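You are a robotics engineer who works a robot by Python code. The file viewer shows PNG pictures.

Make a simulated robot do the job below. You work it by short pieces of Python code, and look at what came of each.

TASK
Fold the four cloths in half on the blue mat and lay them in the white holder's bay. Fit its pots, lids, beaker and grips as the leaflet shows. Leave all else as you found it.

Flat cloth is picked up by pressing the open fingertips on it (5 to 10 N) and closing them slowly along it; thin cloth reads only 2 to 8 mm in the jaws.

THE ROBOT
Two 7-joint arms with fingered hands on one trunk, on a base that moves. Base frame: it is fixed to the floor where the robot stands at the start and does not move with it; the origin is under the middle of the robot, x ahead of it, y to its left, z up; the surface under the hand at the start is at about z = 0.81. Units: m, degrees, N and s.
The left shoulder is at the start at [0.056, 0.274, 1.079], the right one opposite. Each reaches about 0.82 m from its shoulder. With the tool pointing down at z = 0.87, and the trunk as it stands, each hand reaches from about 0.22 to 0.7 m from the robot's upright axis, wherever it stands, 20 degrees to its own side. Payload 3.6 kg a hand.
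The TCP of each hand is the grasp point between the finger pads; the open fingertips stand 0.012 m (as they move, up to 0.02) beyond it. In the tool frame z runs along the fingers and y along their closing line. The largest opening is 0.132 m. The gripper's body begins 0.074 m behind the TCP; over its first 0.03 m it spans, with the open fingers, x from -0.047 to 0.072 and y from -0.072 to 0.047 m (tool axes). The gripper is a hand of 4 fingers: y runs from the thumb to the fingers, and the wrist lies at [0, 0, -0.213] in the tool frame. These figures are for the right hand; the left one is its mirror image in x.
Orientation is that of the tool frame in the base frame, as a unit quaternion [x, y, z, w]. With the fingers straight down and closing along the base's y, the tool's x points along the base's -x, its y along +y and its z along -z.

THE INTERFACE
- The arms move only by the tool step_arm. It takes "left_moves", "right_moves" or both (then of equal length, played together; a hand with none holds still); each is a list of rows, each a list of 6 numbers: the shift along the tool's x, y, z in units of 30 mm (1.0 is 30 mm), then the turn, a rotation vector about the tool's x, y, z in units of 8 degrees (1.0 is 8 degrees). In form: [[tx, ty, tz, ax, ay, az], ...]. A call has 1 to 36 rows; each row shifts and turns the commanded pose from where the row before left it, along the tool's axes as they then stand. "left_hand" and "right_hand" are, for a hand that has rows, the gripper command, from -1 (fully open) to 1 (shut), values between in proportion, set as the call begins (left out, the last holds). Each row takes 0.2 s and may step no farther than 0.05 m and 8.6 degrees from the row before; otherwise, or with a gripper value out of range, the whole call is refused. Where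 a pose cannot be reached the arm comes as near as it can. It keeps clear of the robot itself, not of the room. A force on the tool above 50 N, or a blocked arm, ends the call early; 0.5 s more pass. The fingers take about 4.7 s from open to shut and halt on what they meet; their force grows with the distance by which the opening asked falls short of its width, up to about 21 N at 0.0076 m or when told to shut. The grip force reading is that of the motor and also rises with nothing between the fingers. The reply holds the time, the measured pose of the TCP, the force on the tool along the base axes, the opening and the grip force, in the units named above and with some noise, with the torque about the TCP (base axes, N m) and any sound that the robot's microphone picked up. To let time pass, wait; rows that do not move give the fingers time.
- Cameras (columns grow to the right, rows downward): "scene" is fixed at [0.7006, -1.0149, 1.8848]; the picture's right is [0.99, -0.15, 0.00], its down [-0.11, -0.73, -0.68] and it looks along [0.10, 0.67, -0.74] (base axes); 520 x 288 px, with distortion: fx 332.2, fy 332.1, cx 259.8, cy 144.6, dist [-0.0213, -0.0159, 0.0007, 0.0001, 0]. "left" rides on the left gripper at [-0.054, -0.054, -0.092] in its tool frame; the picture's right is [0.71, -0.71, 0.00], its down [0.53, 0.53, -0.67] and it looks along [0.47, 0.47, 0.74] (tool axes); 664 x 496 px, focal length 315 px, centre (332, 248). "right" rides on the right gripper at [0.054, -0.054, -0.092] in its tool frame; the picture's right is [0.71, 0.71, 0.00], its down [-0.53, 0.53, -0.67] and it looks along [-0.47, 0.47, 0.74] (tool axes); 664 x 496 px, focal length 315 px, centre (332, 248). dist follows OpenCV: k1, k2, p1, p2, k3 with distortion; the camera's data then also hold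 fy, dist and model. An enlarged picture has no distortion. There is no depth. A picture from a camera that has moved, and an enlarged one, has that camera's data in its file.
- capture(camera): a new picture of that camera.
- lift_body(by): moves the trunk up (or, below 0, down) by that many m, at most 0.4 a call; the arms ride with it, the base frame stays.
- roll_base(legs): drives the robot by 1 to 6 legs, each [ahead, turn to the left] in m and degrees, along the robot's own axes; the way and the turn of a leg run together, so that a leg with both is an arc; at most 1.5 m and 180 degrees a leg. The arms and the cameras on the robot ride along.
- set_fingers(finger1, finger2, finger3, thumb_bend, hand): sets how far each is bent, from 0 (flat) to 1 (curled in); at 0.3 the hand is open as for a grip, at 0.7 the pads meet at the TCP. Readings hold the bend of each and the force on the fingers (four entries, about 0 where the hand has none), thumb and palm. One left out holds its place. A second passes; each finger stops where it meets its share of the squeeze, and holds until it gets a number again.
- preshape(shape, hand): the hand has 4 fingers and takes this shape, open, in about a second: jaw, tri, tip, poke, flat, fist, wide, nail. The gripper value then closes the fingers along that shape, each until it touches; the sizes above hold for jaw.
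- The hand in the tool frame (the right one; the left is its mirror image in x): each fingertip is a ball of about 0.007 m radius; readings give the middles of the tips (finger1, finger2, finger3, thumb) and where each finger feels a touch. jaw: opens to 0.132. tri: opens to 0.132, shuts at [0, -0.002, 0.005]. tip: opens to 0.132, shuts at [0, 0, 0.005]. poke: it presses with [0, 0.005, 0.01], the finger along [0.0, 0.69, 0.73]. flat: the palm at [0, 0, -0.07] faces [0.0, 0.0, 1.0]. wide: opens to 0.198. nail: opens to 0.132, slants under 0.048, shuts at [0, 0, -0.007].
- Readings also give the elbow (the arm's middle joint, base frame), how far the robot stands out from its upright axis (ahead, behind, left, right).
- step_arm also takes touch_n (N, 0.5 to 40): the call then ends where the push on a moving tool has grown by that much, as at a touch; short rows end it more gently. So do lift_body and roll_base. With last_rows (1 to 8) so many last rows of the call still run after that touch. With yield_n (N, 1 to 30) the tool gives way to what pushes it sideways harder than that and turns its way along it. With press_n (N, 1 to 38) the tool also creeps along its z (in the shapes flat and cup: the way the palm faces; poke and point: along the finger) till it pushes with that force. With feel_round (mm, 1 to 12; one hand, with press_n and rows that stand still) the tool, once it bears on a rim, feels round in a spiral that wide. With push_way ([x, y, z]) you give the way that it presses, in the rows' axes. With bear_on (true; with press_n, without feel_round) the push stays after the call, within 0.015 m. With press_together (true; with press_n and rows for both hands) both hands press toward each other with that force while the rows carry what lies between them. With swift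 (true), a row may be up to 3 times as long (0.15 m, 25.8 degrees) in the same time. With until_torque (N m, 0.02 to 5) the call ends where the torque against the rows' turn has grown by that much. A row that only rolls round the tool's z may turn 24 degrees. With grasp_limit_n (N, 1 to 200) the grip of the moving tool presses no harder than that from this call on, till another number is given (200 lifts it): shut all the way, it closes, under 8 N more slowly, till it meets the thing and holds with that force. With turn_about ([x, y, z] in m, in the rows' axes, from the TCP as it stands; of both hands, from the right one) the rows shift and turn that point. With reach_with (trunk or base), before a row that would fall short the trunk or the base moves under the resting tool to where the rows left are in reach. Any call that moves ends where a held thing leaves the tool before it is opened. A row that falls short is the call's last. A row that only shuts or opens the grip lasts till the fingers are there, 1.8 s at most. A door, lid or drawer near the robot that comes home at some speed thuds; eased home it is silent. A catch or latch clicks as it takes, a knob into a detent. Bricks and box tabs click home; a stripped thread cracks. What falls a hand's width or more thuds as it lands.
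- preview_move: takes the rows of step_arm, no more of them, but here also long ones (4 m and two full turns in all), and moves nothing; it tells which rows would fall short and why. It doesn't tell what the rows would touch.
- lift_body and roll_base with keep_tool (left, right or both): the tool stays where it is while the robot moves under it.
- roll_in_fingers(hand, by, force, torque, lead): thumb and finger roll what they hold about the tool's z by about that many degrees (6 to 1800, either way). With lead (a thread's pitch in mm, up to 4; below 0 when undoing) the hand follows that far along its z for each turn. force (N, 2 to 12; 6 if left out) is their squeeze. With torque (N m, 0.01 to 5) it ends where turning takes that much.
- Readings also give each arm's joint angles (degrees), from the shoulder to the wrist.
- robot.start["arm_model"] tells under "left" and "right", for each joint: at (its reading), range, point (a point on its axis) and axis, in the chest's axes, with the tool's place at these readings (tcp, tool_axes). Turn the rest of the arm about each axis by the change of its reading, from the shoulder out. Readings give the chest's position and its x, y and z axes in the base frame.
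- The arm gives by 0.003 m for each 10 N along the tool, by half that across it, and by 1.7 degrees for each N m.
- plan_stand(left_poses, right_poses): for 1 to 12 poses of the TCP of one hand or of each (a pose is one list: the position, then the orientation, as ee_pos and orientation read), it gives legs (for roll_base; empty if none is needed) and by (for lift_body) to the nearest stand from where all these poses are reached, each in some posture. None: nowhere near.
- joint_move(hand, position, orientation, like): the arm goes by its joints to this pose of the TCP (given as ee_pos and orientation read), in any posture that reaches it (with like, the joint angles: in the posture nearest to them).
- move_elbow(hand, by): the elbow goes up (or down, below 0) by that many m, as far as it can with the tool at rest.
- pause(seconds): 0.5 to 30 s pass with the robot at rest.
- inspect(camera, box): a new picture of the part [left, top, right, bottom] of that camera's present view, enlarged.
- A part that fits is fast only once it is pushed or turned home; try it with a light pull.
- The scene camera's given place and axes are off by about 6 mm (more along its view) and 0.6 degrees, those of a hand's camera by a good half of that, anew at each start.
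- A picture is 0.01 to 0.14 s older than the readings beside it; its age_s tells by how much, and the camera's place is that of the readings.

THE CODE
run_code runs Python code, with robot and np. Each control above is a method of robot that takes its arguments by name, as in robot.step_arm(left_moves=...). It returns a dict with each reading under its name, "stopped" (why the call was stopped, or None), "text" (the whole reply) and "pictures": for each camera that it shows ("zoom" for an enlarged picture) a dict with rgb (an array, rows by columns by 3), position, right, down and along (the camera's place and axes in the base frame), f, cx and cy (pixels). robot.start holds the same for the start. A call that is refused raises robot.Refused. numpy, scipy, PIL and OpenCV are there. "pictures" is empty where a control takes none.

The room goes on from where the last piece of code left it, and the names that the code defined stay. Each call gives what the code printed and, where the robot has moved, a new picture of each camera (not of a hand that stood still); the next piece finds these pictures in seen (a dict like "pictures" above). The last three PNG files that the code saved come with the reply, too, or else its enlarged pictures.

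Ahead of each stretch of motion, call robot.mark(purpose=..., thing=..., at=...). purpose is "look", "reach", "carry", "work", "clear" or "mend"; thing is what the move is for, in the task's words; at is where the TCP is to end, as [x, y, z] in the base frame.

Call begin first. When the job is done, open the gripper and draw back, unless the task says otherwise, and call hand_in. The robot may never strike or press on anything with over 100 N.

Request:
begin()

```text
The code runs in /workdir/runs/start0.
t: 0.0
left_ee_pos: [0.5277, 0.2557, 1.0547]
left_orientation: [0.004, 1.0, 0.0, 0.002]
left_force: [0.0, 0.0, 0.0]
left_wrist_torque: [0.0, 0.0, 0.0]
left_opening: 0.1319
left_grasp_force: 0.1
left_shape: jaw
left_bend: [0.3, 0.3, 0.3, 0.3]
left_finger forces: [0.0, 0.1, 0.1, 0.0, 0.0, 0.0]
left_fingertips: [[-0.0736, 0.0, 0.0052], [-0.0001, 0.0728, 0.0046], [0.0725, 0.0008, 0.0057], [-0.0002, -0.0729, 0.0049]]
left_joint angles: [113.8, 59.3, -86.6, 76.6, -65.7, 98.2, -49.1]
left_elbow: [0.2959, 0.4231, 1.216]
right_ee_pos: [0.5246, -0.2695, 0.9736]
right_orientation: [-0.002, 1.0, 0.002, -0.002]
right_force: [0.0, 0.0, 0.0]
right_wrist_torque: [0.0, 0.0, 0.0]
right_opening: 0.1319
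right_grasp_force: 0.1
right_shape: jaw
right_bend: [0.3, 0.3, 0.3, 0.3]
right_finger forces: [0.1, 0.1, 0.0, 0.0, 0.0, 0.1]
right_fingertips: [[0.0724, -0.0003, 0.0046], [0.0007, 0.0721, 0.0045], [-0.0726, 0.0007, 0.0055], [0.0001, -0.0736, 0.005]]
right_joint angles: [94.8, 60.9, -70.3, 85.3, 101.8, -98.1, -44.4]
right_elbow: [0.305, -0.454, 1.142]
trunk travel left (down, up): [-0.331, 0.345]
robot x, y, heading: [-0.0004, -0.0022, -0.2]
stands out: [0.61, 0.25, 0.5, 0.52]
chest position: [0.0165, -0.0001, 1.0538]
chest axes: [[0.9972, 0.0, -0.0751], [0.0, 1.0, 0.0], [0.0751, 0.0, 0.9972]]
at 0 s; pictures: scene, right, left
```

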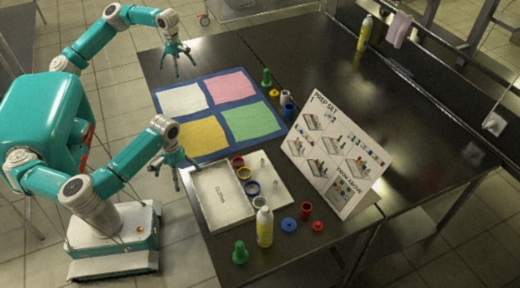

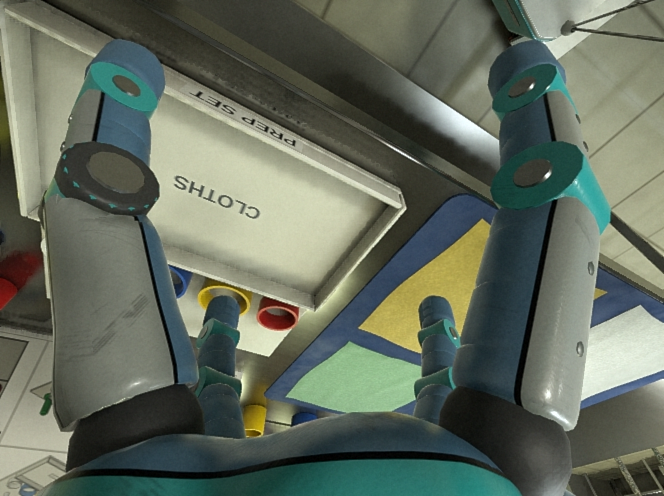

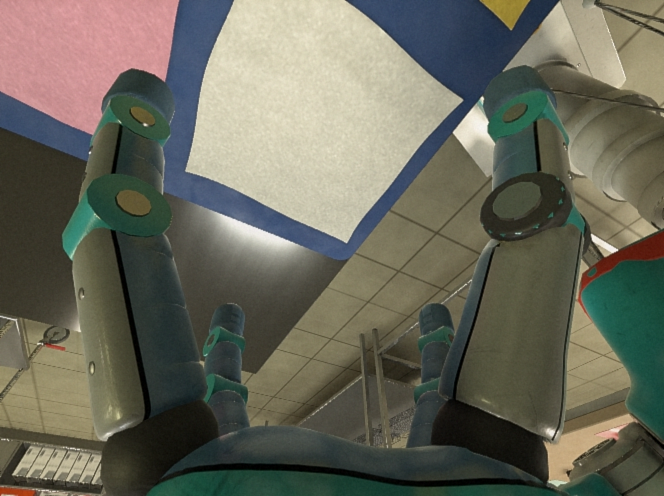

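```python
from PIL import Image
print(robot.start.keys())
def sv(p,name,scale=1):
    im=Image.fromarray(p['rgb'].astype(np.uint8))
    if scale!=1: im=im.resize((int(im.width*scale),int(im.height*scale)),Image.LANCZOS)
    im.save(name)
for k,v in robot.start['pictures'].items(): print(k,{a:(b if a!='rgb' else b.shape) for a,b in v.items()})
r=robot.inspect(camera='scene',box=[275,80,395,225]); z=r['pictures']['zoom']; print({a:(b if a!='rgb' else b.shape) for a,b in z.items()}); sv(z,'a.png')
r=robot.inspect(camera='scene',box=[180,140,340,275]); z1=r['pictures']['zoom']; sv(z1,'b.png')
r=robot.inspect(camera='scene',box=[145,55,305,170]); z2=r['pictures']['zoom']; sv(z2,'c.png')
```

```text
dict_keys(['stopped', 'text', 't', 'left_ee_pos', 'left_orientation', 'left_force', 'left_wrist_torque', 'left_opening', 'left_grasp_force', 'left_shape', 'left_bend', 'left_finger forces', 'left_fingertips', 'left_joint angles', 'left_elbow', 'right_ee_pos', 'right_orientation', 'right_force', 'right_wrist_torque', 'right_opening', 'right_grasp_force', 'right_shape', 'right_bend', 'right_finger forces', 'right_fingertips', 'right_joint angles', 'right_elbow', 'trunk travel left (down, up)', 'robot x, y, heading', 'stands out', 'chest position', 'chest axes', 'pictures', 'arm_model'])
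scene {'position': array([ 0.7006, -1.0149,  1.8848]), 'right': array([ 0.989, -0.148,  0.   ]), 'down': array([-0.1092, -0.7295, -0.6752]), 'along': array([ 0.0999,  0.6678, -0.7376]), 'f': 332.2, 'cx': 259.8, 'cy': 144.6, 'fy': 332.1, 'dist': array([-0.0213, -0.0159,  0.0007,  0.0001,  0.    ]), 'model': 'radial', 'age_s': 0.049, 'rgb': (288, 520, 3)}
right {'position': array([ 0.4715, -0.3251,  1.065 ]), 'right': array([-0.71  ,  0.7042,  0.0046]), 'down': array([0.5255, 0.5257, 0.669 ]), 'along': array([ 0.4686,  0.4774, -0.7433]), 'f': 314.9, 'cx': 332.0, 'cy': 248.0, 'age_s': 0.027, 'rgb': (496, 664, 3)}
left {'position': array([0.5811, 0.2014, 1.1468]), 'right': array([-0.7135, -0.7006, -0.0028]), 'down': array([-0.5239,  0.5309,  0.6662]), 'along': array([-0.4652,  0.4768, -0.7458]), 'f': 314.9, 'cx': 332.0, 'cy': 248.0, 'age_s': 0.044, 'rgb': (496, 664, 3)}
{'position': array([ 0.7006, -1.0149,  1.8848]), 'right': array([ 0.989, -0.148,  0.   ]), 'down': array([-0.1092, -0.7295, -0.6752]), 'along': array([ 0.0999,  0.6678, -0.7376]), 'f': 658.3, 'cx': 110.2, 'cy': 128.7, 'age_s': 0.049, 'rgb': (289, 520, 3)}
at 0 s; pictures: a.png, b.png, c.png
```

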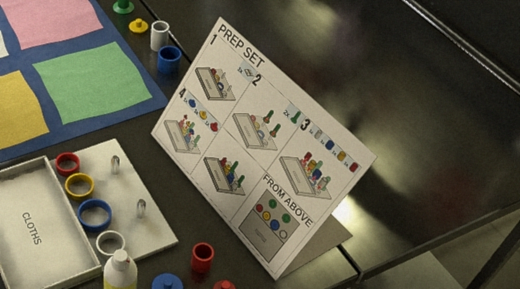

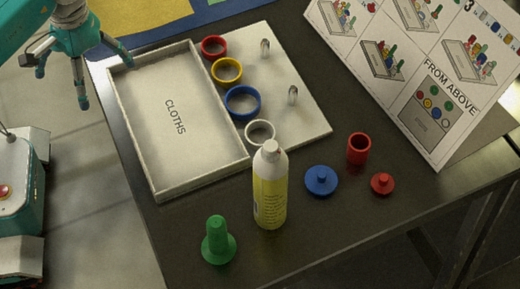

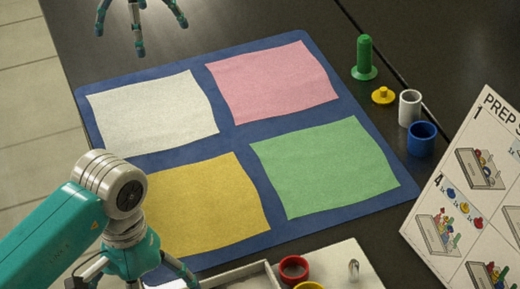

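```python
def zoom(box,cam='scene'):
    return robot.inspect(camera=cam,box=box)['pictures']['zoom']
Z={}
for i,b in enumerate([[290,85,376,133],[278,118,364,166],[315,130,401,178]]):
    Z[i]=zoom(b); sv(Z[i],f'{"abc"[i]}.png',2)
```

```text
at 0 s; pictures: a.png, b.png, c.png
```

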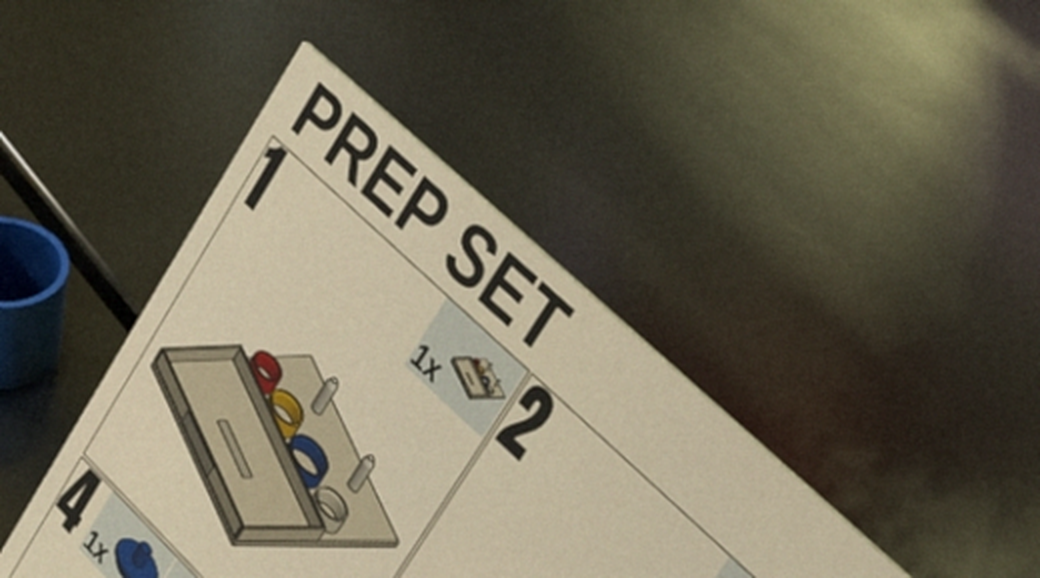

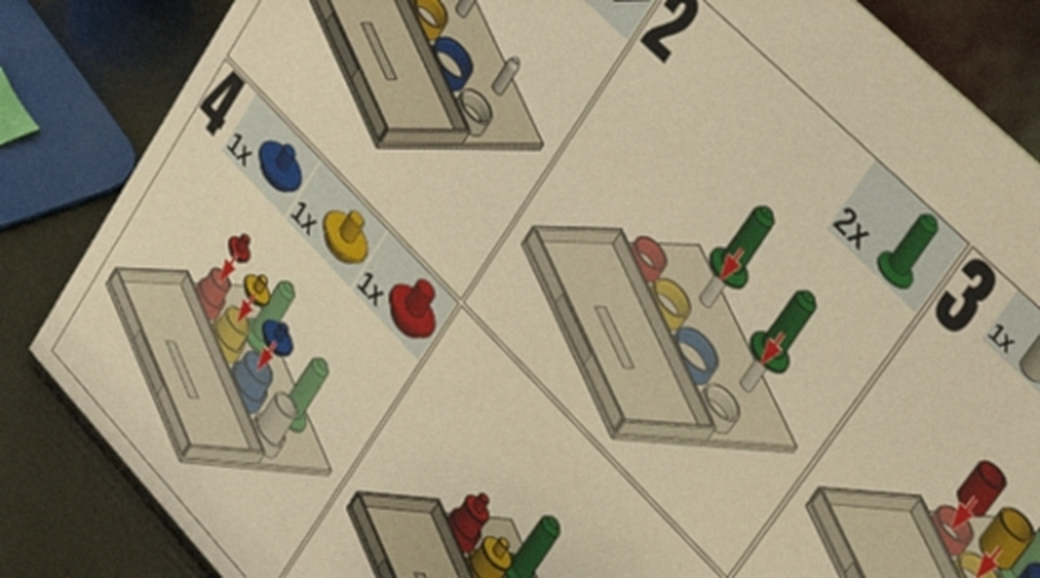

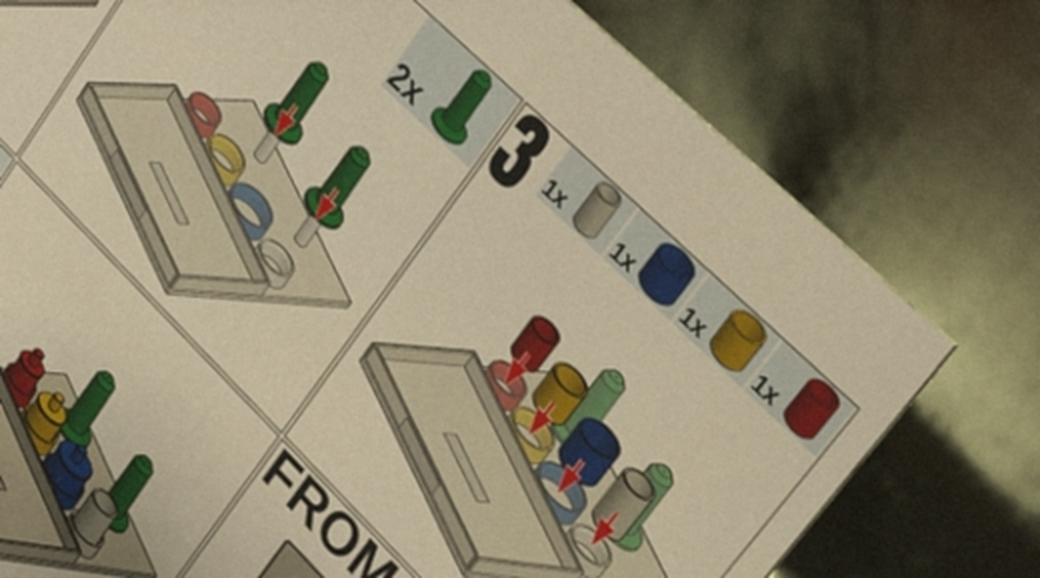

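```python
for i,b in enumerate([[295,165,385,220],[245,60,331,125],[222,195,332,270]]):
    Z[i+3]=zoom(b); sv(Z[i+3],f'{"abc"[i]}.png',2)
```

```text
at 0 s; pictures: a.png, b.png, c.png
```

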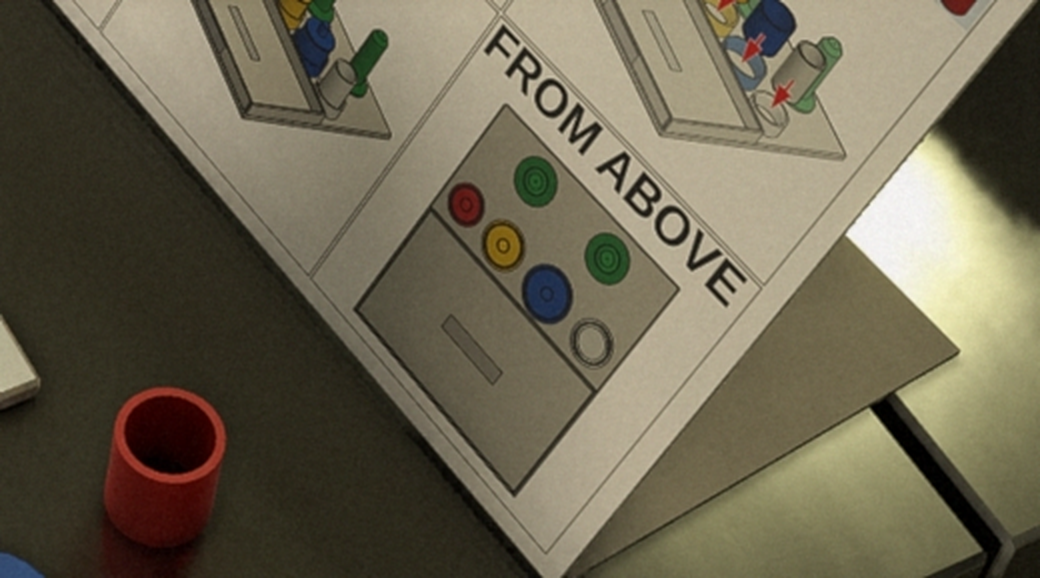

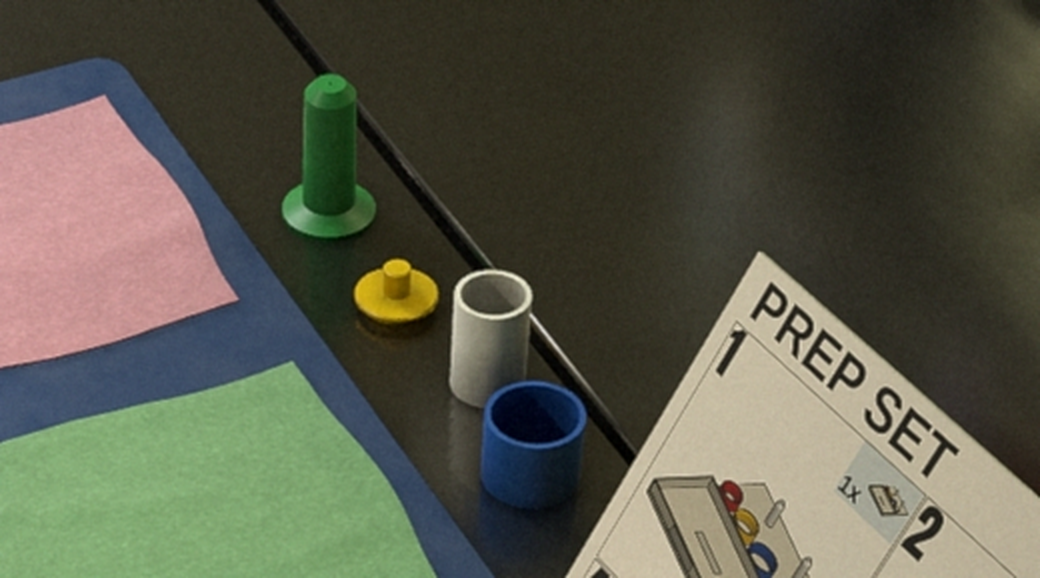

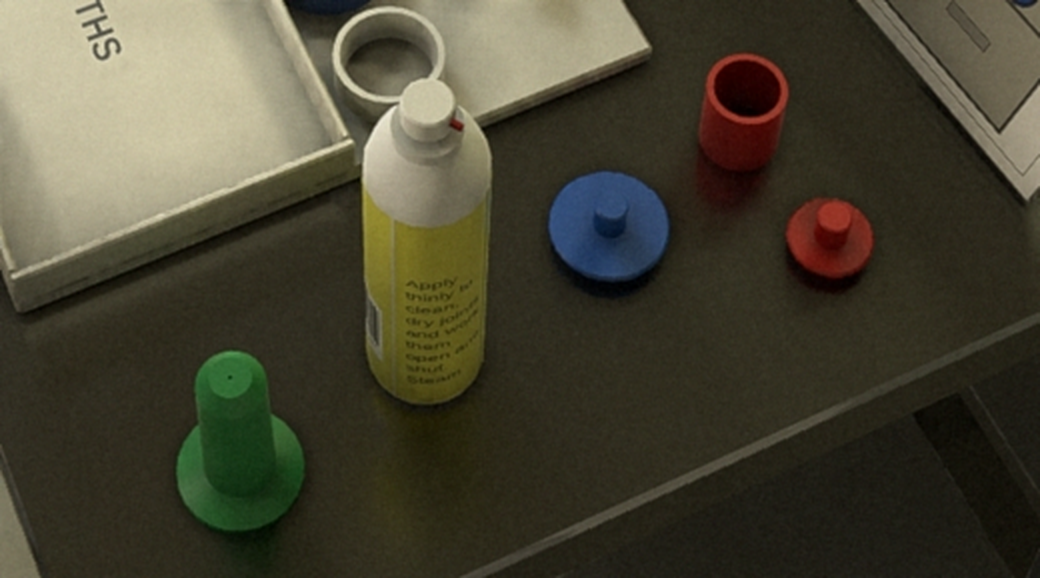

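```python
Z[6]=zoom([200,370,350,480],'right'); sv(Z[6],'a.png',1.5)
Z[7]=zoom([0,200,200,496],'right'); sv(Z[7],'b.png',1.5)
Z[8]=zoom([185,145,300,240]); sv(Z[8],'c.png',2)
```

```text
at 0 s; pictures: a.png, b.png, c.png
```

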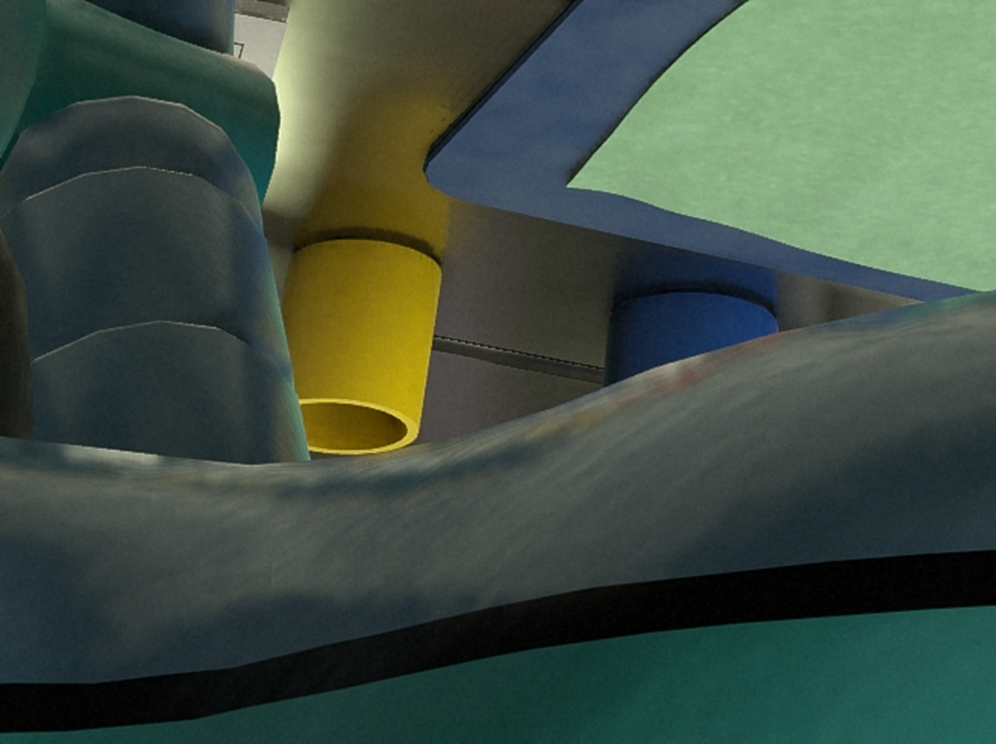

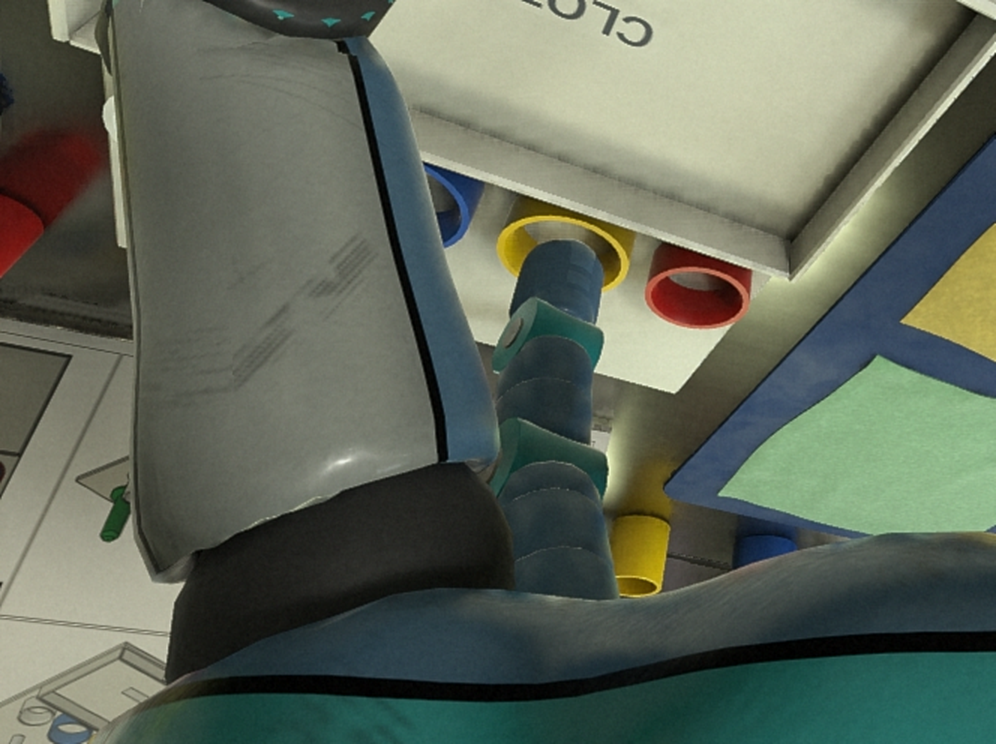

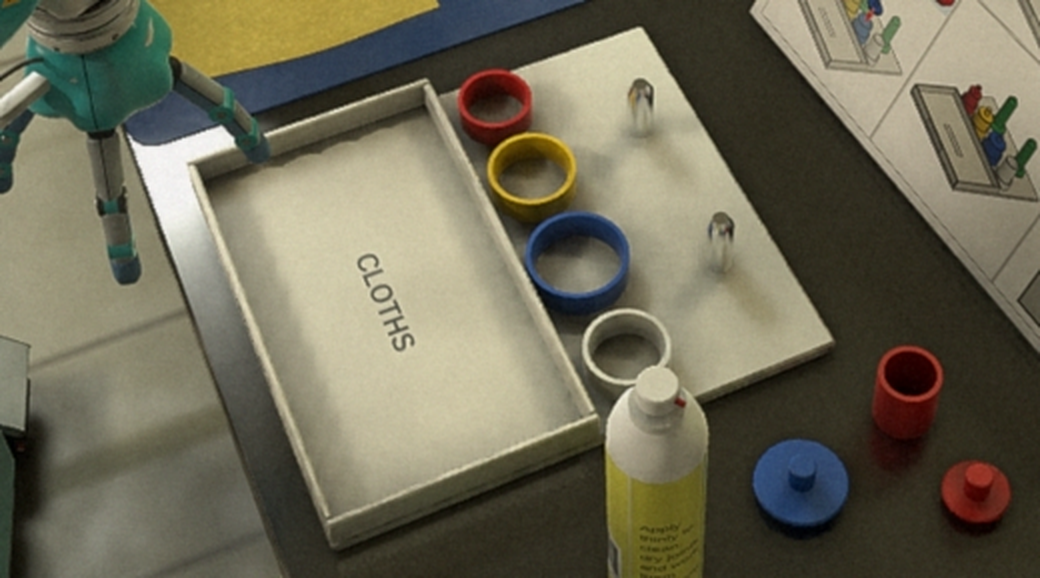

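```python
import cv2
from scipy.spatial.transform import Rotation as Rot
np.set_printoptions(precision=4,suppress=True,linewidth=160)
def ray(p,u,v,s=1):
    u=(u+0.5)/s-0.5; v=(v+0.5)/s-0.5
    x=(u-p['cx'])/p['f']; y=(v-p['cy'])/p.get('fy',p['f'])
    if 'dist' in p:
        K=np.array([[p['f'],0,p['cx']],[0,p['fy'],p['cy']],[0,0,1]])
        x,y=cv2.undistortPoints(np.array([[[u,v]]],float),K,np.array(p['dist'],float))[0,0]
    d=np.array(p['along'])+x*np.array(p['right'])+y*np.array(p['down'])
    return np.array(p['position']),d/np.linalg.norm(d)
def hit(p,u,v,z,s=1):
    o,d=ray(p,u,v,s); return o+d*(z-o[2])/d[2]
def proj(p,P,s=1):
    q=np.array(P)-p['position']; z=q@p['along']; x=q@p['right']/z; y=q@p['down']/z
    if 'dist' in p:
        k1,k2,p1,p2,k3=p['dist']; r2=x*x+y*y; f=1+k1*r2+k2*r2*r2
        x,y=x*f+2*p1*x*y+p2*(r2+2*x*x), y*f+p1*(r2+2*y*y)+2*p2*x*y
    u=p['cx']+p['f']*x; v=p['cy']+p.get('fy',p['f'])*y
    return np.array([(u+0.5)*s-0.5,(v+0.5)*s-0.5]) if np.ndim(u)==0 else np.stack([(u+0.5)*s-0.5,(v+0.5)*s-0.5],-1)
def tri(rays):
    A=np.zeros((3,3));b=np.zeros(3)
    for o,d in rays:
        M=np.eye(3)-np.outer(d,d);A+=M;b+=M@o
    P=np.linalg.solve(A,b)
    return P,[float(np.linalg.norm(np.cross(P-o,d))) for o,d in rays]
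def ortho(p,x0,x1,y0,y1,z,res=0.001):
    # top view: up = +x, left = +y
    xs=np.arange(x1,x0,-res); ys=np.arange(y1,y0,-res)
    X,Y=np.meshgrid(xs,ys,indexing='ij'); P=np.stack([X,Y,np.full_like(X,z)],-1).reshape(-1,3)
    uv=proj(p,P).reshape(X.shape+(2,)).astype(np.float32)
    ok=((P-p['position'])@p['along']).reshape(X.shape)>0
    uv[~ok]=-10
    return cv2.remap(p['rgb'].astype(np.uint8),uv[...,0],uv[...,1],cv2.INTER_CUBIC)
def grid(im,x0,x1,y0,y1,res,step=0.05):
    im=im.copy()
    for x in np.arange(np.ceil(x0/step)*step,x1,step):
        r=int(round((x1-x)/res)); cv2.line(im,(0,r),(im.shape[1],r),(255,0,255),1); cv2.putText(im,f'{x:.2f}',(2,r-2),0,0.4,(0,255,255),1)
    for y in np.arange(np.ceil(y0/step)*step,y1,step):
        c=int(round((y1-y)/res)); cv2.line(im,(c,0),(c,im.shape[0]),(255,0,255),1); cv2.putText(im,f'{y:.2f}',(c+2,12),0,0.4,(0,255,255),1)
    return im
S0=robot.start['pictures']
Z[9]=zoom([145,60,245,130]); sv(Z[9],'a.png',2)
Z[10]=zoom([195,60,295,130]); sv(Z[10],'b.png',2)
Z[11]=zoom([170,95,290,170]); sv(Z[11],'c.png',2)
```

```text
at 0 s; pictures: a.png, b.png, c.png
```

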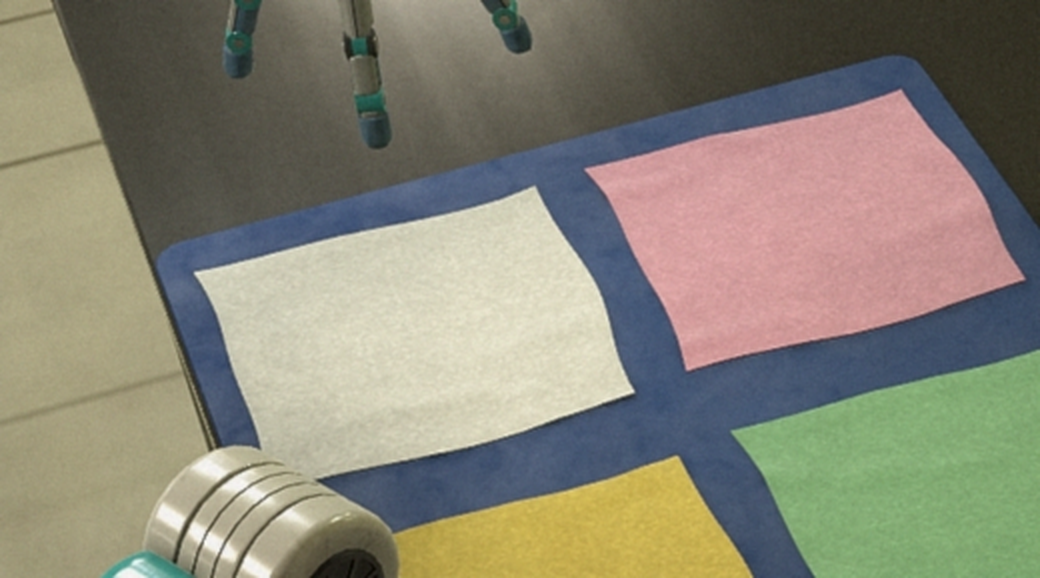

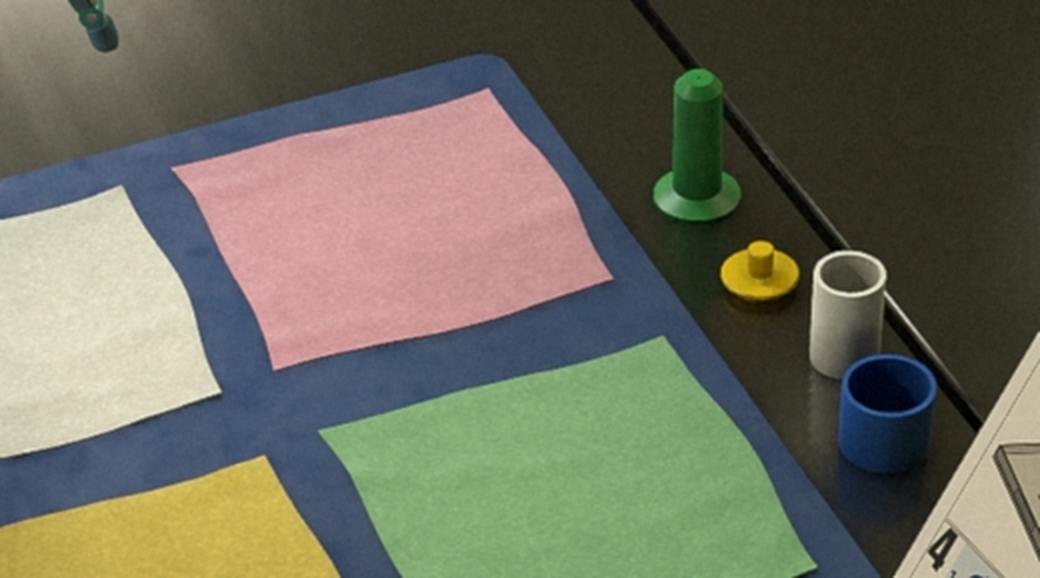

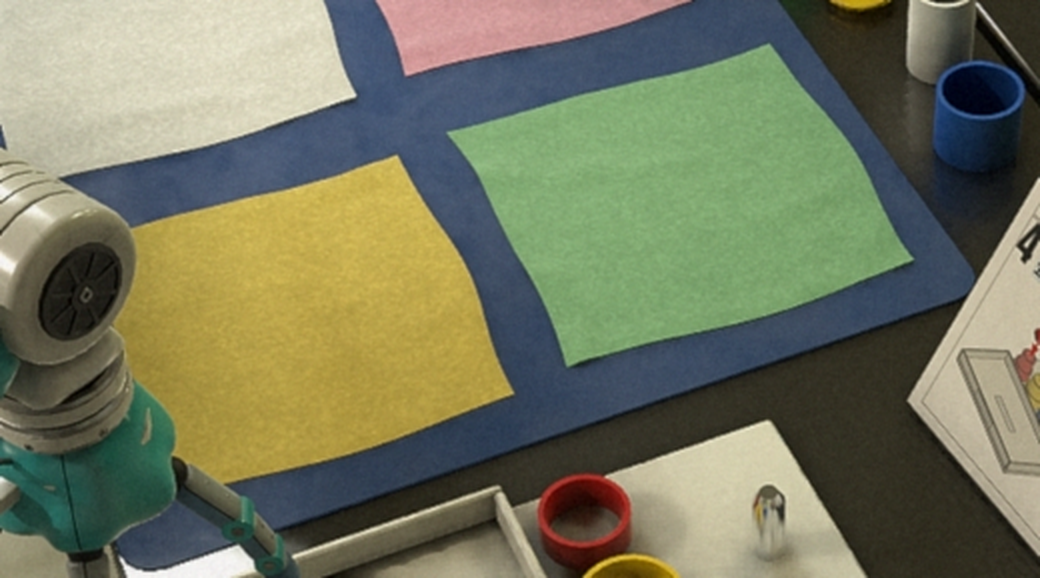

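```python
L=S0['left'];Rr=S0['right']
print('white near-left',tri([ray(Z[9],194,272,2),ray(L,347,243)]))
print('white far-left',tri([ray(Z[9],536,186,2),ray(L,186,172)]))
print('white near-right',hit(L,463,101,0.815))
print('yellow near-left',hit(L,511,30,0.815), hit(Rr,607,292,0.815))
print('yellow far-right',tri([ray(Z[11],514,394,2),ray(Rr,359,327)]))
print('green near-right',tri([ray(Z[11],567,367,2),ray(Z[7],877,355,1.5)]))
print('green far-right',tri([ray(Z[11],914,260,2),ray(Z[6],566,187,1.5)]))
print('holder far-left corner',tri([ray(Z[8],641,27,2),ray(Z[7],678,392,1.5)]))
print('bay far-left top',tri([ray(Z[8],428,80,2),ray(Z[7],791,279,1.5)]))
print('bay near-left top',tri([ray(Z[8],189,164,2),ray(Rr,406,207)]))
print('red ring top',tri([ray(Z[8],495,96,2),ray(Z[7],697,297,1.5)]))
print('yellow ring top',tri([ray(Z[8],532,167,2),ray(Z[7],562,255,1.5)]))
Z[12]=zoom([130,40,400,290])
im=ortho(Z[12],0.35,1.25,-0.75,0.55,0.812,0.00125)
Image.fromarray(grid(im,0.35,1.25,-0.75,0.55,0.00125,0.1)).save('a.png')
```

```text
white near-left (array([0.3679, 0.391 , 0.8143]), [0.002245615590619921, 0.002245615590619843])
white far-left (array([0.5796, 0.4544, 0.8072]), [0.001533928394413495, 0.0015339283944135497])
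white near-right [0.4188 0.1818 0.815 ]
yellow near-left [0.4416 0.1221 0.815 ] [0.4413 0.1262 0.815 ]
yellow far-right (array([ 0.712 , -0.0276,  0.8083]), [0.0010042992089799147, 0.0010042992089800732])
green near-right (array([ 0.7438, -0.0143,  0.8113]), [0.0007989653680750851, 0.0007989653680751577])
green far-right (array([0.9571, 0.0409, 0.8123]), [0.0009308180986651951, 0.000930818098665108])
holder far-left corner (array([ 0.8519, -0.076 ,  0.8162]), [0.0007448557594491494, 0.000744855759449425])
bay far-left top (array([ 0.6984, -0.1236,  0.8393]), [0.00024034531550169895, 0.0002403453155017019])
bay near-left top (array([ 0.5368, -0.1646,  0.8316]), [0.0009239920916789428, 0.0009239920916789741])
red ring top (array([ 0.7419, -0.1445,  0.8386]), [0.0008318741751075125, 0.0008318741751073943])
yellow ring top (array([ 0.7593, -0.2083,  0.839 ]), [0.0007974824521596458, 0.0007974824521596728])
Traceback (most recent call last):
  File "code6", line 14, in <module>
    Z[12]=zoom([130,40,400,290])
          ~~~~^^^^^^^^^^^^^^^^^^
  File "code2", line 2, in zoom
    return robot.inspect(camera=cam,box=box)['pictures']['zoom']
           ~~~~~~~~~~~~~^^^^^^^^^^^^^^^^^^^^
Refused: 290 is not a number from 0 to 288
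at 0 s; pictures: none, as the robot has not moved
```

```python
def mosaic(x0,x1,y0,y1,z,res,boxes=None):
    if boxes is None: boxes=[[a,b,a+130,b+72] for b in (50,110,170,216) for a in (130,240,300)]
    out=None
    for b in boxes:
        p=zoom(b); im=ortho(p,x0,x1,y0,y1,z,res)
        q=dict(p); q['rgb']=np.pad(np.full((p['rgb'].shape[0]-8,p['rgb'].shape[1]-8,3),255,np.uint8),((4,4),(4,4),(0,0)))
        m=ortho(q,x0,x1,y0,y1,z,res)[...,0]>250
        if out is None: out=im.copy()
        out[m]=im[m]
    return out
im=mosaic(0.3,1.25,-0.75,0.6,0.812,0.00125)
Image.fromarray(grid(im,0.3,1.25,-0.75,0.6,0.00125,0.1)).save('a.png')
```

```text
at 0 s; pictures: a.png
```

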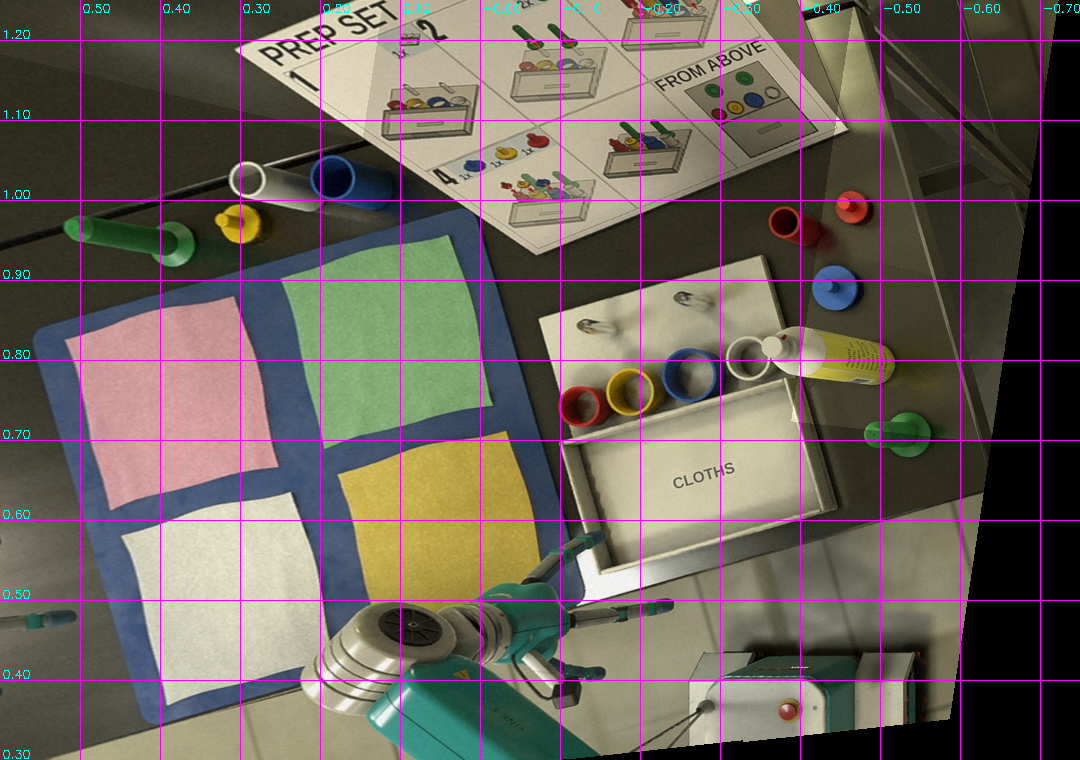

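```python
print(robot.start['arm_model'])
Z[12]=zoom([0,120,260,288]); sv(Z[12],'a.png',2)
Z[13]=zoom([0,0,260,170]); sv(Z[13],'b.png',2)
Z[14]=zoom([400,0,664,250],'right'); sv(Z[14],'c.png',1.3)
print([m for m in dir(robot) if not m.startswith('_')])
```

```text
{'left': {'at': [113.81, 59.28, -86.6, 76.61, -65.67, 98.21, -49.14], 'range': [[-66.0, 170.0], [-23.0, 147.0], [-147.0, 147.0], [2.0, 144.0], [-164.0, 164.0], [-115.0, 115.0], [-172.0, 172.0]], 'point': [[0.0188, 0.2146, 0.0014], [0.0371, 0.2743, 0.0284], [0.1006, 0.3259, 0.0738], [0.266, 0.423, 0.1824], [0.3484, 0.3838, 0.2141], [0.4913, 0.2557, 0.2535], [0.4956, 0.2557, 0.1987]], 'axis': [[0.0003, -0.9553, -0.2955], [-0.4046, -0.2704, 0.8736], [-0.6785, -0.5518, -0.485], [0.4402, 0.2232, -0.8697], [-0.7293, 0.654, -0.2013], [0.6587, 0.7506, 0.0522], [-0.0792, 0.0001, 0.9969]], 'slides': [False, False, False, False, False, False, False], 'tcp': [0.5081, 0.2557, 0.0413], 'tool_axes': [[-0.9968, 0.0087, -0.0792], [0.0087, 1.0, 0.0005], [0.0792, -0.0001, -0.9969]]}, 'right': {'at': [94.82, 60.95, -70.29, 85.35, 101.76, -98.13, -44.37], 'range': [[-66.0, 170.0], [-23.0, 147.0], [-147.0, 147.0], [2.0, 144.0], [-164.0, 164.0], [-115.0, 115.0], [-172.0, 172.0]], 'point': [[0.0188, -0.2146, 0.0014], [0.0388, -0.2762, 0.0223], [0.1061, -0.3363, 0.0469], [0.2813, -0.4544, 0.1094], [0.3631, -0.4094, 0.1345], [0.4956, -0.2703, 0.1724], [0.4996, -0.2701, 0.1176]], 'axis': [[-0.0003, -0.9553, 0.2955], [0.085, -0.2945, -0.9519], [0.7195, -0.6428, 0.2631], [-0.3125, 0.0387, 0.9491], [0.6766, 0.7104, 0.1937], [0.7164, -0.6959, 0.0495], [0.0726, 0.0038, -0.9974]], 'slides': [False, False, False, False, False, False, False], 'tcp': [0.5111, -0.2695, -0.0399], 'tool_axes': [[-0.9974, -0.0048, -0.0726], [-0.005, 1.0, 0.0035], [0.0726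, 0.0038, -0.9974]]}}
['Refused', 'start']
at 0 s; pictures: a.png, b.png, c.png
```

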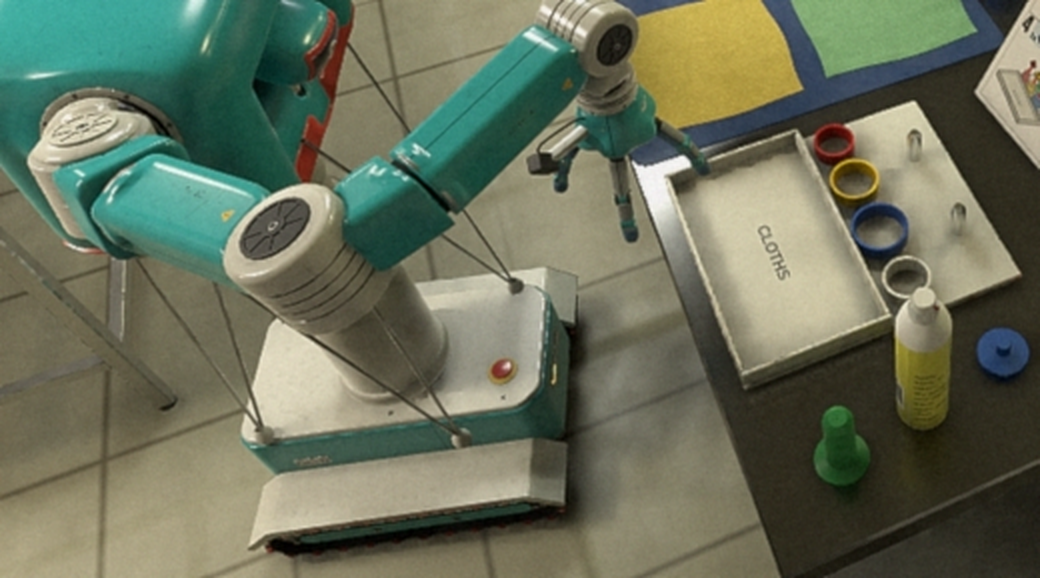

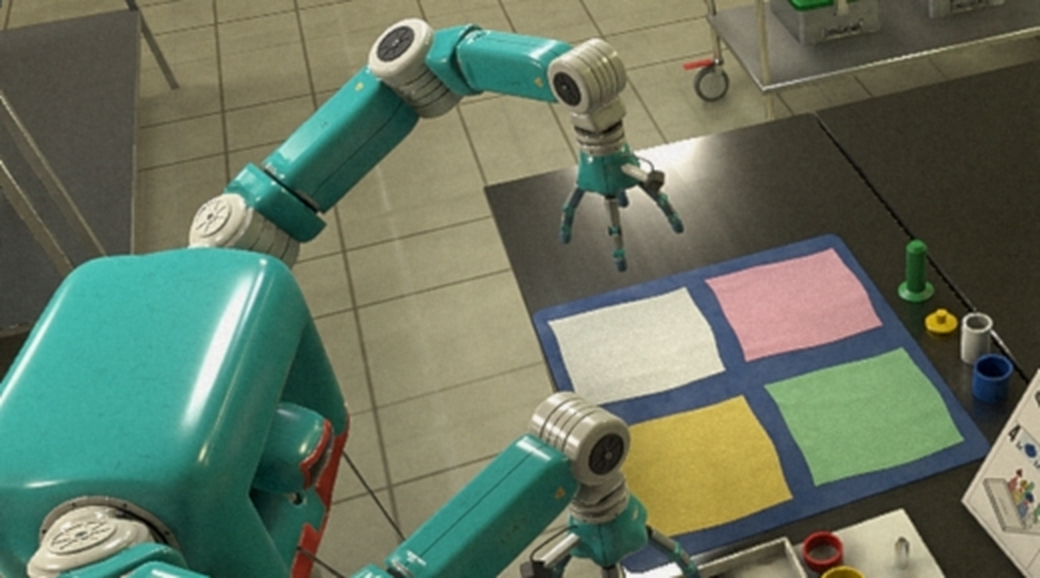

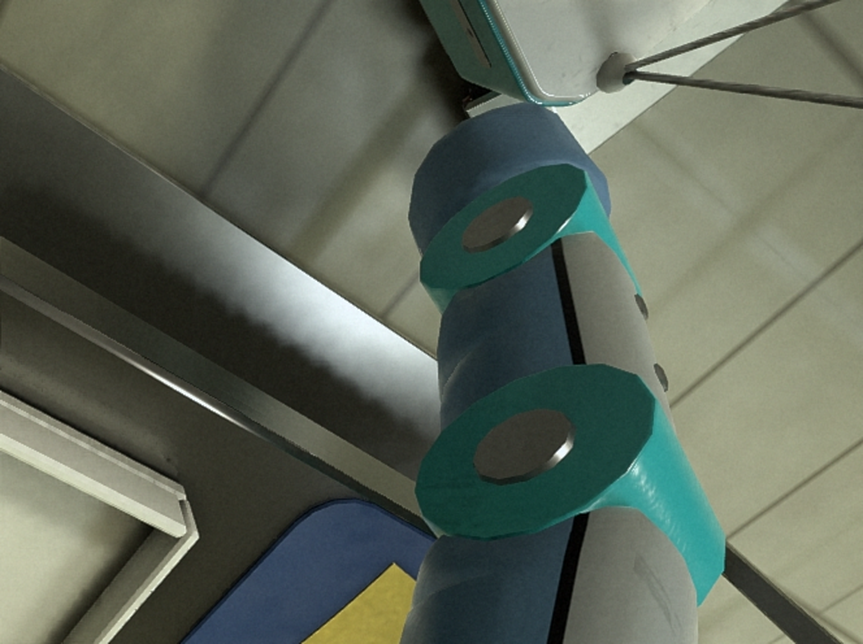

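```python
TH=np.radians(15.3); U=np.array([np.cos(TH),np.sin(TH),0]); V=np.array([-np.sin(TH),np.cos(TH),0]); ZV=np.array([0,0,1.])
def W(u,v,z): return u*U+v*V+z*ZV
def T(P): P=np.array(P); return np.array([P@U,P@V,P[2]])
for z in (0.1,0.15,0.2,0.25,0.3):
    print(z,T(hit(Z[14],0,62,z,1.3)),T(hit(Z[14],437,355,z,1.3)))
print('top edge',T(hit(Z[14],0,240,.81,1.3)),T(hit(Z[14],0,275,.81,1.3)),T(hit(Z[14],400,510,.81,1.3)))
print('base front', hit(Z[12],566,478,0.1,2),hit(Z[12],580,300,0.1,2),hit(Z[12],250,547,0.1,2))
R0=Rot.from_quat([0,1,0,0])
def Rdown(yaw): return Rot.from_euler('z',yaw,degrees=True)*R0
def pose(P,R): return list(map(float,P))+list(map(float,R.as_quat()))
for nm,kw in dict(
  grip=dict(left_poses=[pose(W(1.015,0.12,0.89),Rdown(15))]),
  gripR=dict(right_poses=[pose(W(1.015,0.12,0.89),Rdown(15))]),
  ypot=dict(right_poses=[pose(W(1.02,-0.25,0.85),Rdown(15))]),
  pink=dict(left_poses=[pose(W(0.92,0.26,0.82),Rdown(15))],right_poses=[pose(W(0.92,0.08,0.82),Rdown(15))]),
  green=dict(left_poses=[pose(W(0.92,-0.01,0.82),Rdown(15))],right_poses=[pose(W(0.92,-0.19,0.82),Rdown(15))]),
  bay=dict(left_poses=[pose(W(0.55,-0.36,0.85),Rdown(15))],right_poses=[pose(W(0.55,-0.54,0.85),Rdown(15))]),
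  ).items():
    r=robot.plan_stand(**kw); print(nm,r['text'])
```

```text
0.1 [ 0.4665 -0.3847  0.1   ] [0.4556 0.2213 0.1   ]
0.15 [ 0.4614 -0.3875  0.15  ] [0.4511 0.1871 0.15  ]
0.2 [ 0.4564 -0.3902  0.2   ] [0.4467 0.153  0.2   ]
0.25 [ 0.4513 -0.393   0.25  ] [0.4422 0.1188 0.25  ]
0.3 [ 0.4463 -0.3958  0.3   ] [0.4377 0.0846 0.3   ]
top edge [ 0.4319 -0.4028  0.81  ] [ 0.4404 -0.3979  0.81  ] [ 0.4392 -0.2283  0.81  ]
base front [ 0.2585 -0.1836  0.1   ] [0.265  0.1563 0.1   ] [-0.2282 -0.2235  0.1   ]
grip legs: None
by: None
gripR legs: None
by: None
ypot legs: None
by: None
pink legs: None
by: None
green legs: None
by: None
bay legs: [[0.0, -56.3], [0.2704, 0.0], [0.0, 56.3]]
by: -0.1
at 0 s; pictures: scene
```

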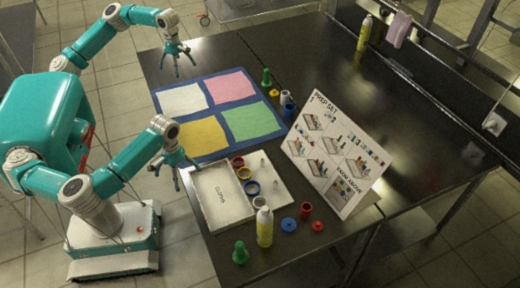

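```python
st=robot.start
def cur(h): return np.array(st[h+'_ee_pos']),Rot.from_quat(st[h+'_orientation'])
def row(P0,Ra,P1,Rb):
    return list(Ra.inv().apply(np.array(P1)-P0)/0.03)+list(np.degrees((Ra.inv()*Rb).as_rotvec())/8)
P0,Ra=cur('left')
for x,z in ((0.62,0.82),(0.66,0.82),(0.70,0.82),(0.74,0.82),(0.78,0.82),(0.85,0.82),(0.7,0.9),(0.75,0.9),(0.8,0.9)):
    r=robot.preview_move(left_moves=[row(P0,Ra,[x,0.274,z],R0)])
    print(x,z,r['text'])
```

```text
0.62 0.82 every row is in reach
left fingertips at the last pose, as now bent (base frame): [[0.692, 0.274, 0.816], [0.619, 0.347, 0.816], [0.546, 0.274, 0.816], [0.619, 0.201, 0.816]]
0.66 0.82 every row is in reach
left fingertips at the last pose, as now bent (base frame): [[0.732, 0.274, 0.817], [0.659, 0.347, 0.817], [0.586, 0.274, 0.817], [0.659, 0.201, 0.817]]
0.7 0.82 left hand would fall short: row 1 (row 1: the arm is stretched; short by 0.065 m and 0.0 degrees; no clear posture reaches the last pose from here; it does with the base 0.1 m ahead and 0.0 to the left; it does with the tool turned by [0.0, -30.0, 0.0] degrees about the base axes; with reach_with the robot looks for a place from which the rows are in reach)
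left fingertips at the last pose, as now bent (base frame): [[0.772, 0.274, 0.816], [0.699, 0.347, 0.816], [0.626, 0.274, 0.816], [0.699, 0.201, 0.817]]
0.74 0.82 left hand would fall short: row 1 (row 1: the arm is stretched; short by 0.12 m and 0.0 degrees; no clear posture reaches the last pose from here; it does with the base 0.2 m ahead and 0.0 to the left; with reach_with the robot looks for a place from which the rows are in reach)
left fingertips at the last pose, as now bent (base frame): [[0.812, 0.274, 0.817], [0.739, 0.347, 0.817], [0.666, 0.274, 0.817], [0.739, 0.201, 0.817]]
0.78 0.82 left hand would fall short: row 1 (row 1: the arm is stretched; short by 0.167 m and 0.0 degrees; no clear posture reaches the last pose from here; it does with the base 0.2 m ahead and 0.0 to the left; with reach_with the robot looks for a place from which the rows are in reach)
left fingertips at the last pose, as now bent (base frame): [[0.852, 0.274, 0.817], [0.779, 0.347, 0.817], [0.706, 0.274, 0.817], [0.779, 0.201, 0.817]]
0.85 0.82 left hand would fall short: row 1 (row 1: the arm is stretched; short by 0.244 m and 0.0 degrees; no clear posture reaches the last pose from here; it does with the base 0.3 m ahead and 0.0 to the left; with reach_with the robot looks for a place from which the rows are in reach)
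left fingertips at the last pose, as now bent (base frame): [[0.922, 0.274, 0.817], [0.849, 0.347, 0.816], [0.776, 0.274, 0.817], [0.849, 0.201, 0.817]]
0.7 0.9 left hand would fall short: row 1 (row 1: the arm is stretched; short by 0.059 m and 0.0 degrees; no clear posture reaches the last pose from here; it does with the base 0.1 m ahead and 0.0 to the left; it does with the tool turned by [0.0, -30.0, 0.0] degrees about the base axes; with reach_with the robot looks for a place from which the rows are in reach)
left fingertips at the last pose, as now bent (base frame): [[0.772, 0.274, 0.896], [0.699, 0.347, 0.896], [0.626, 0.274, 0.896], [0.699, 0.201, 0.897]]
0.75 0.9 left hand would fall short: row 1 (row 1: the arm is stretched; short by 0.12 m and 0.0 degrees; no clear posture reaches the last pose from here; it does with the base 0.2 m ahead and 0.0 to the left; with reach_with the robot looks for a place from which the rows are in reach)
left fingertips at the last pose, as now bent (base frame): [[0.822, 0.274, 0.897], [0.749, 0.347, 0.896], [0.676, 0.274, 0.896], [0.749, 0.201, 0.897]]
0.8 0.9 left hand would fall short: row 1 (row 1: the arm is stretched; short by 0.174 m and 0.0 degrees; no clear posture reaches the last pose from here; it does with the base 0.2 m ahead and 0.0 to the left; with reach_with the robot looks for a place from which the rows are in reach)
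left fingertips at the last pose, as now bent (base frame): [[0.872, 0.274, 0.897], [0.799, 0.347, 0.896], [0.726, 0.274, 0.896], [0.799, 0.201, 0.897]]
at 0 s; pictures: scene
```

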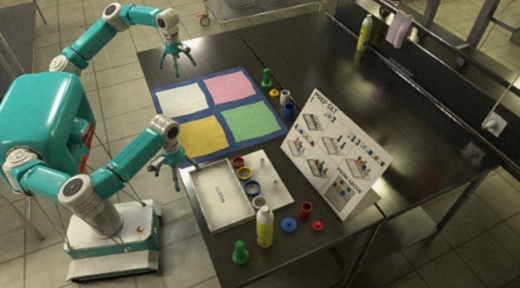

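```python
Z[15]=zoom([170,80,400,260],'left'); sv(Z[15],'a.png',1.5)
im=ortho(zoom([150,0,490,270],'left'),0.33,0.68,0.15,0.5,0.813,0.0004)
Image.fromarray(im).save('b.png')
Z[16]=zoom([340,190,520,400],'right'); sv(Z[16],'c.png',1.5)
```

```text
at 0 s; pictures: a.png, b.png, c.png
```

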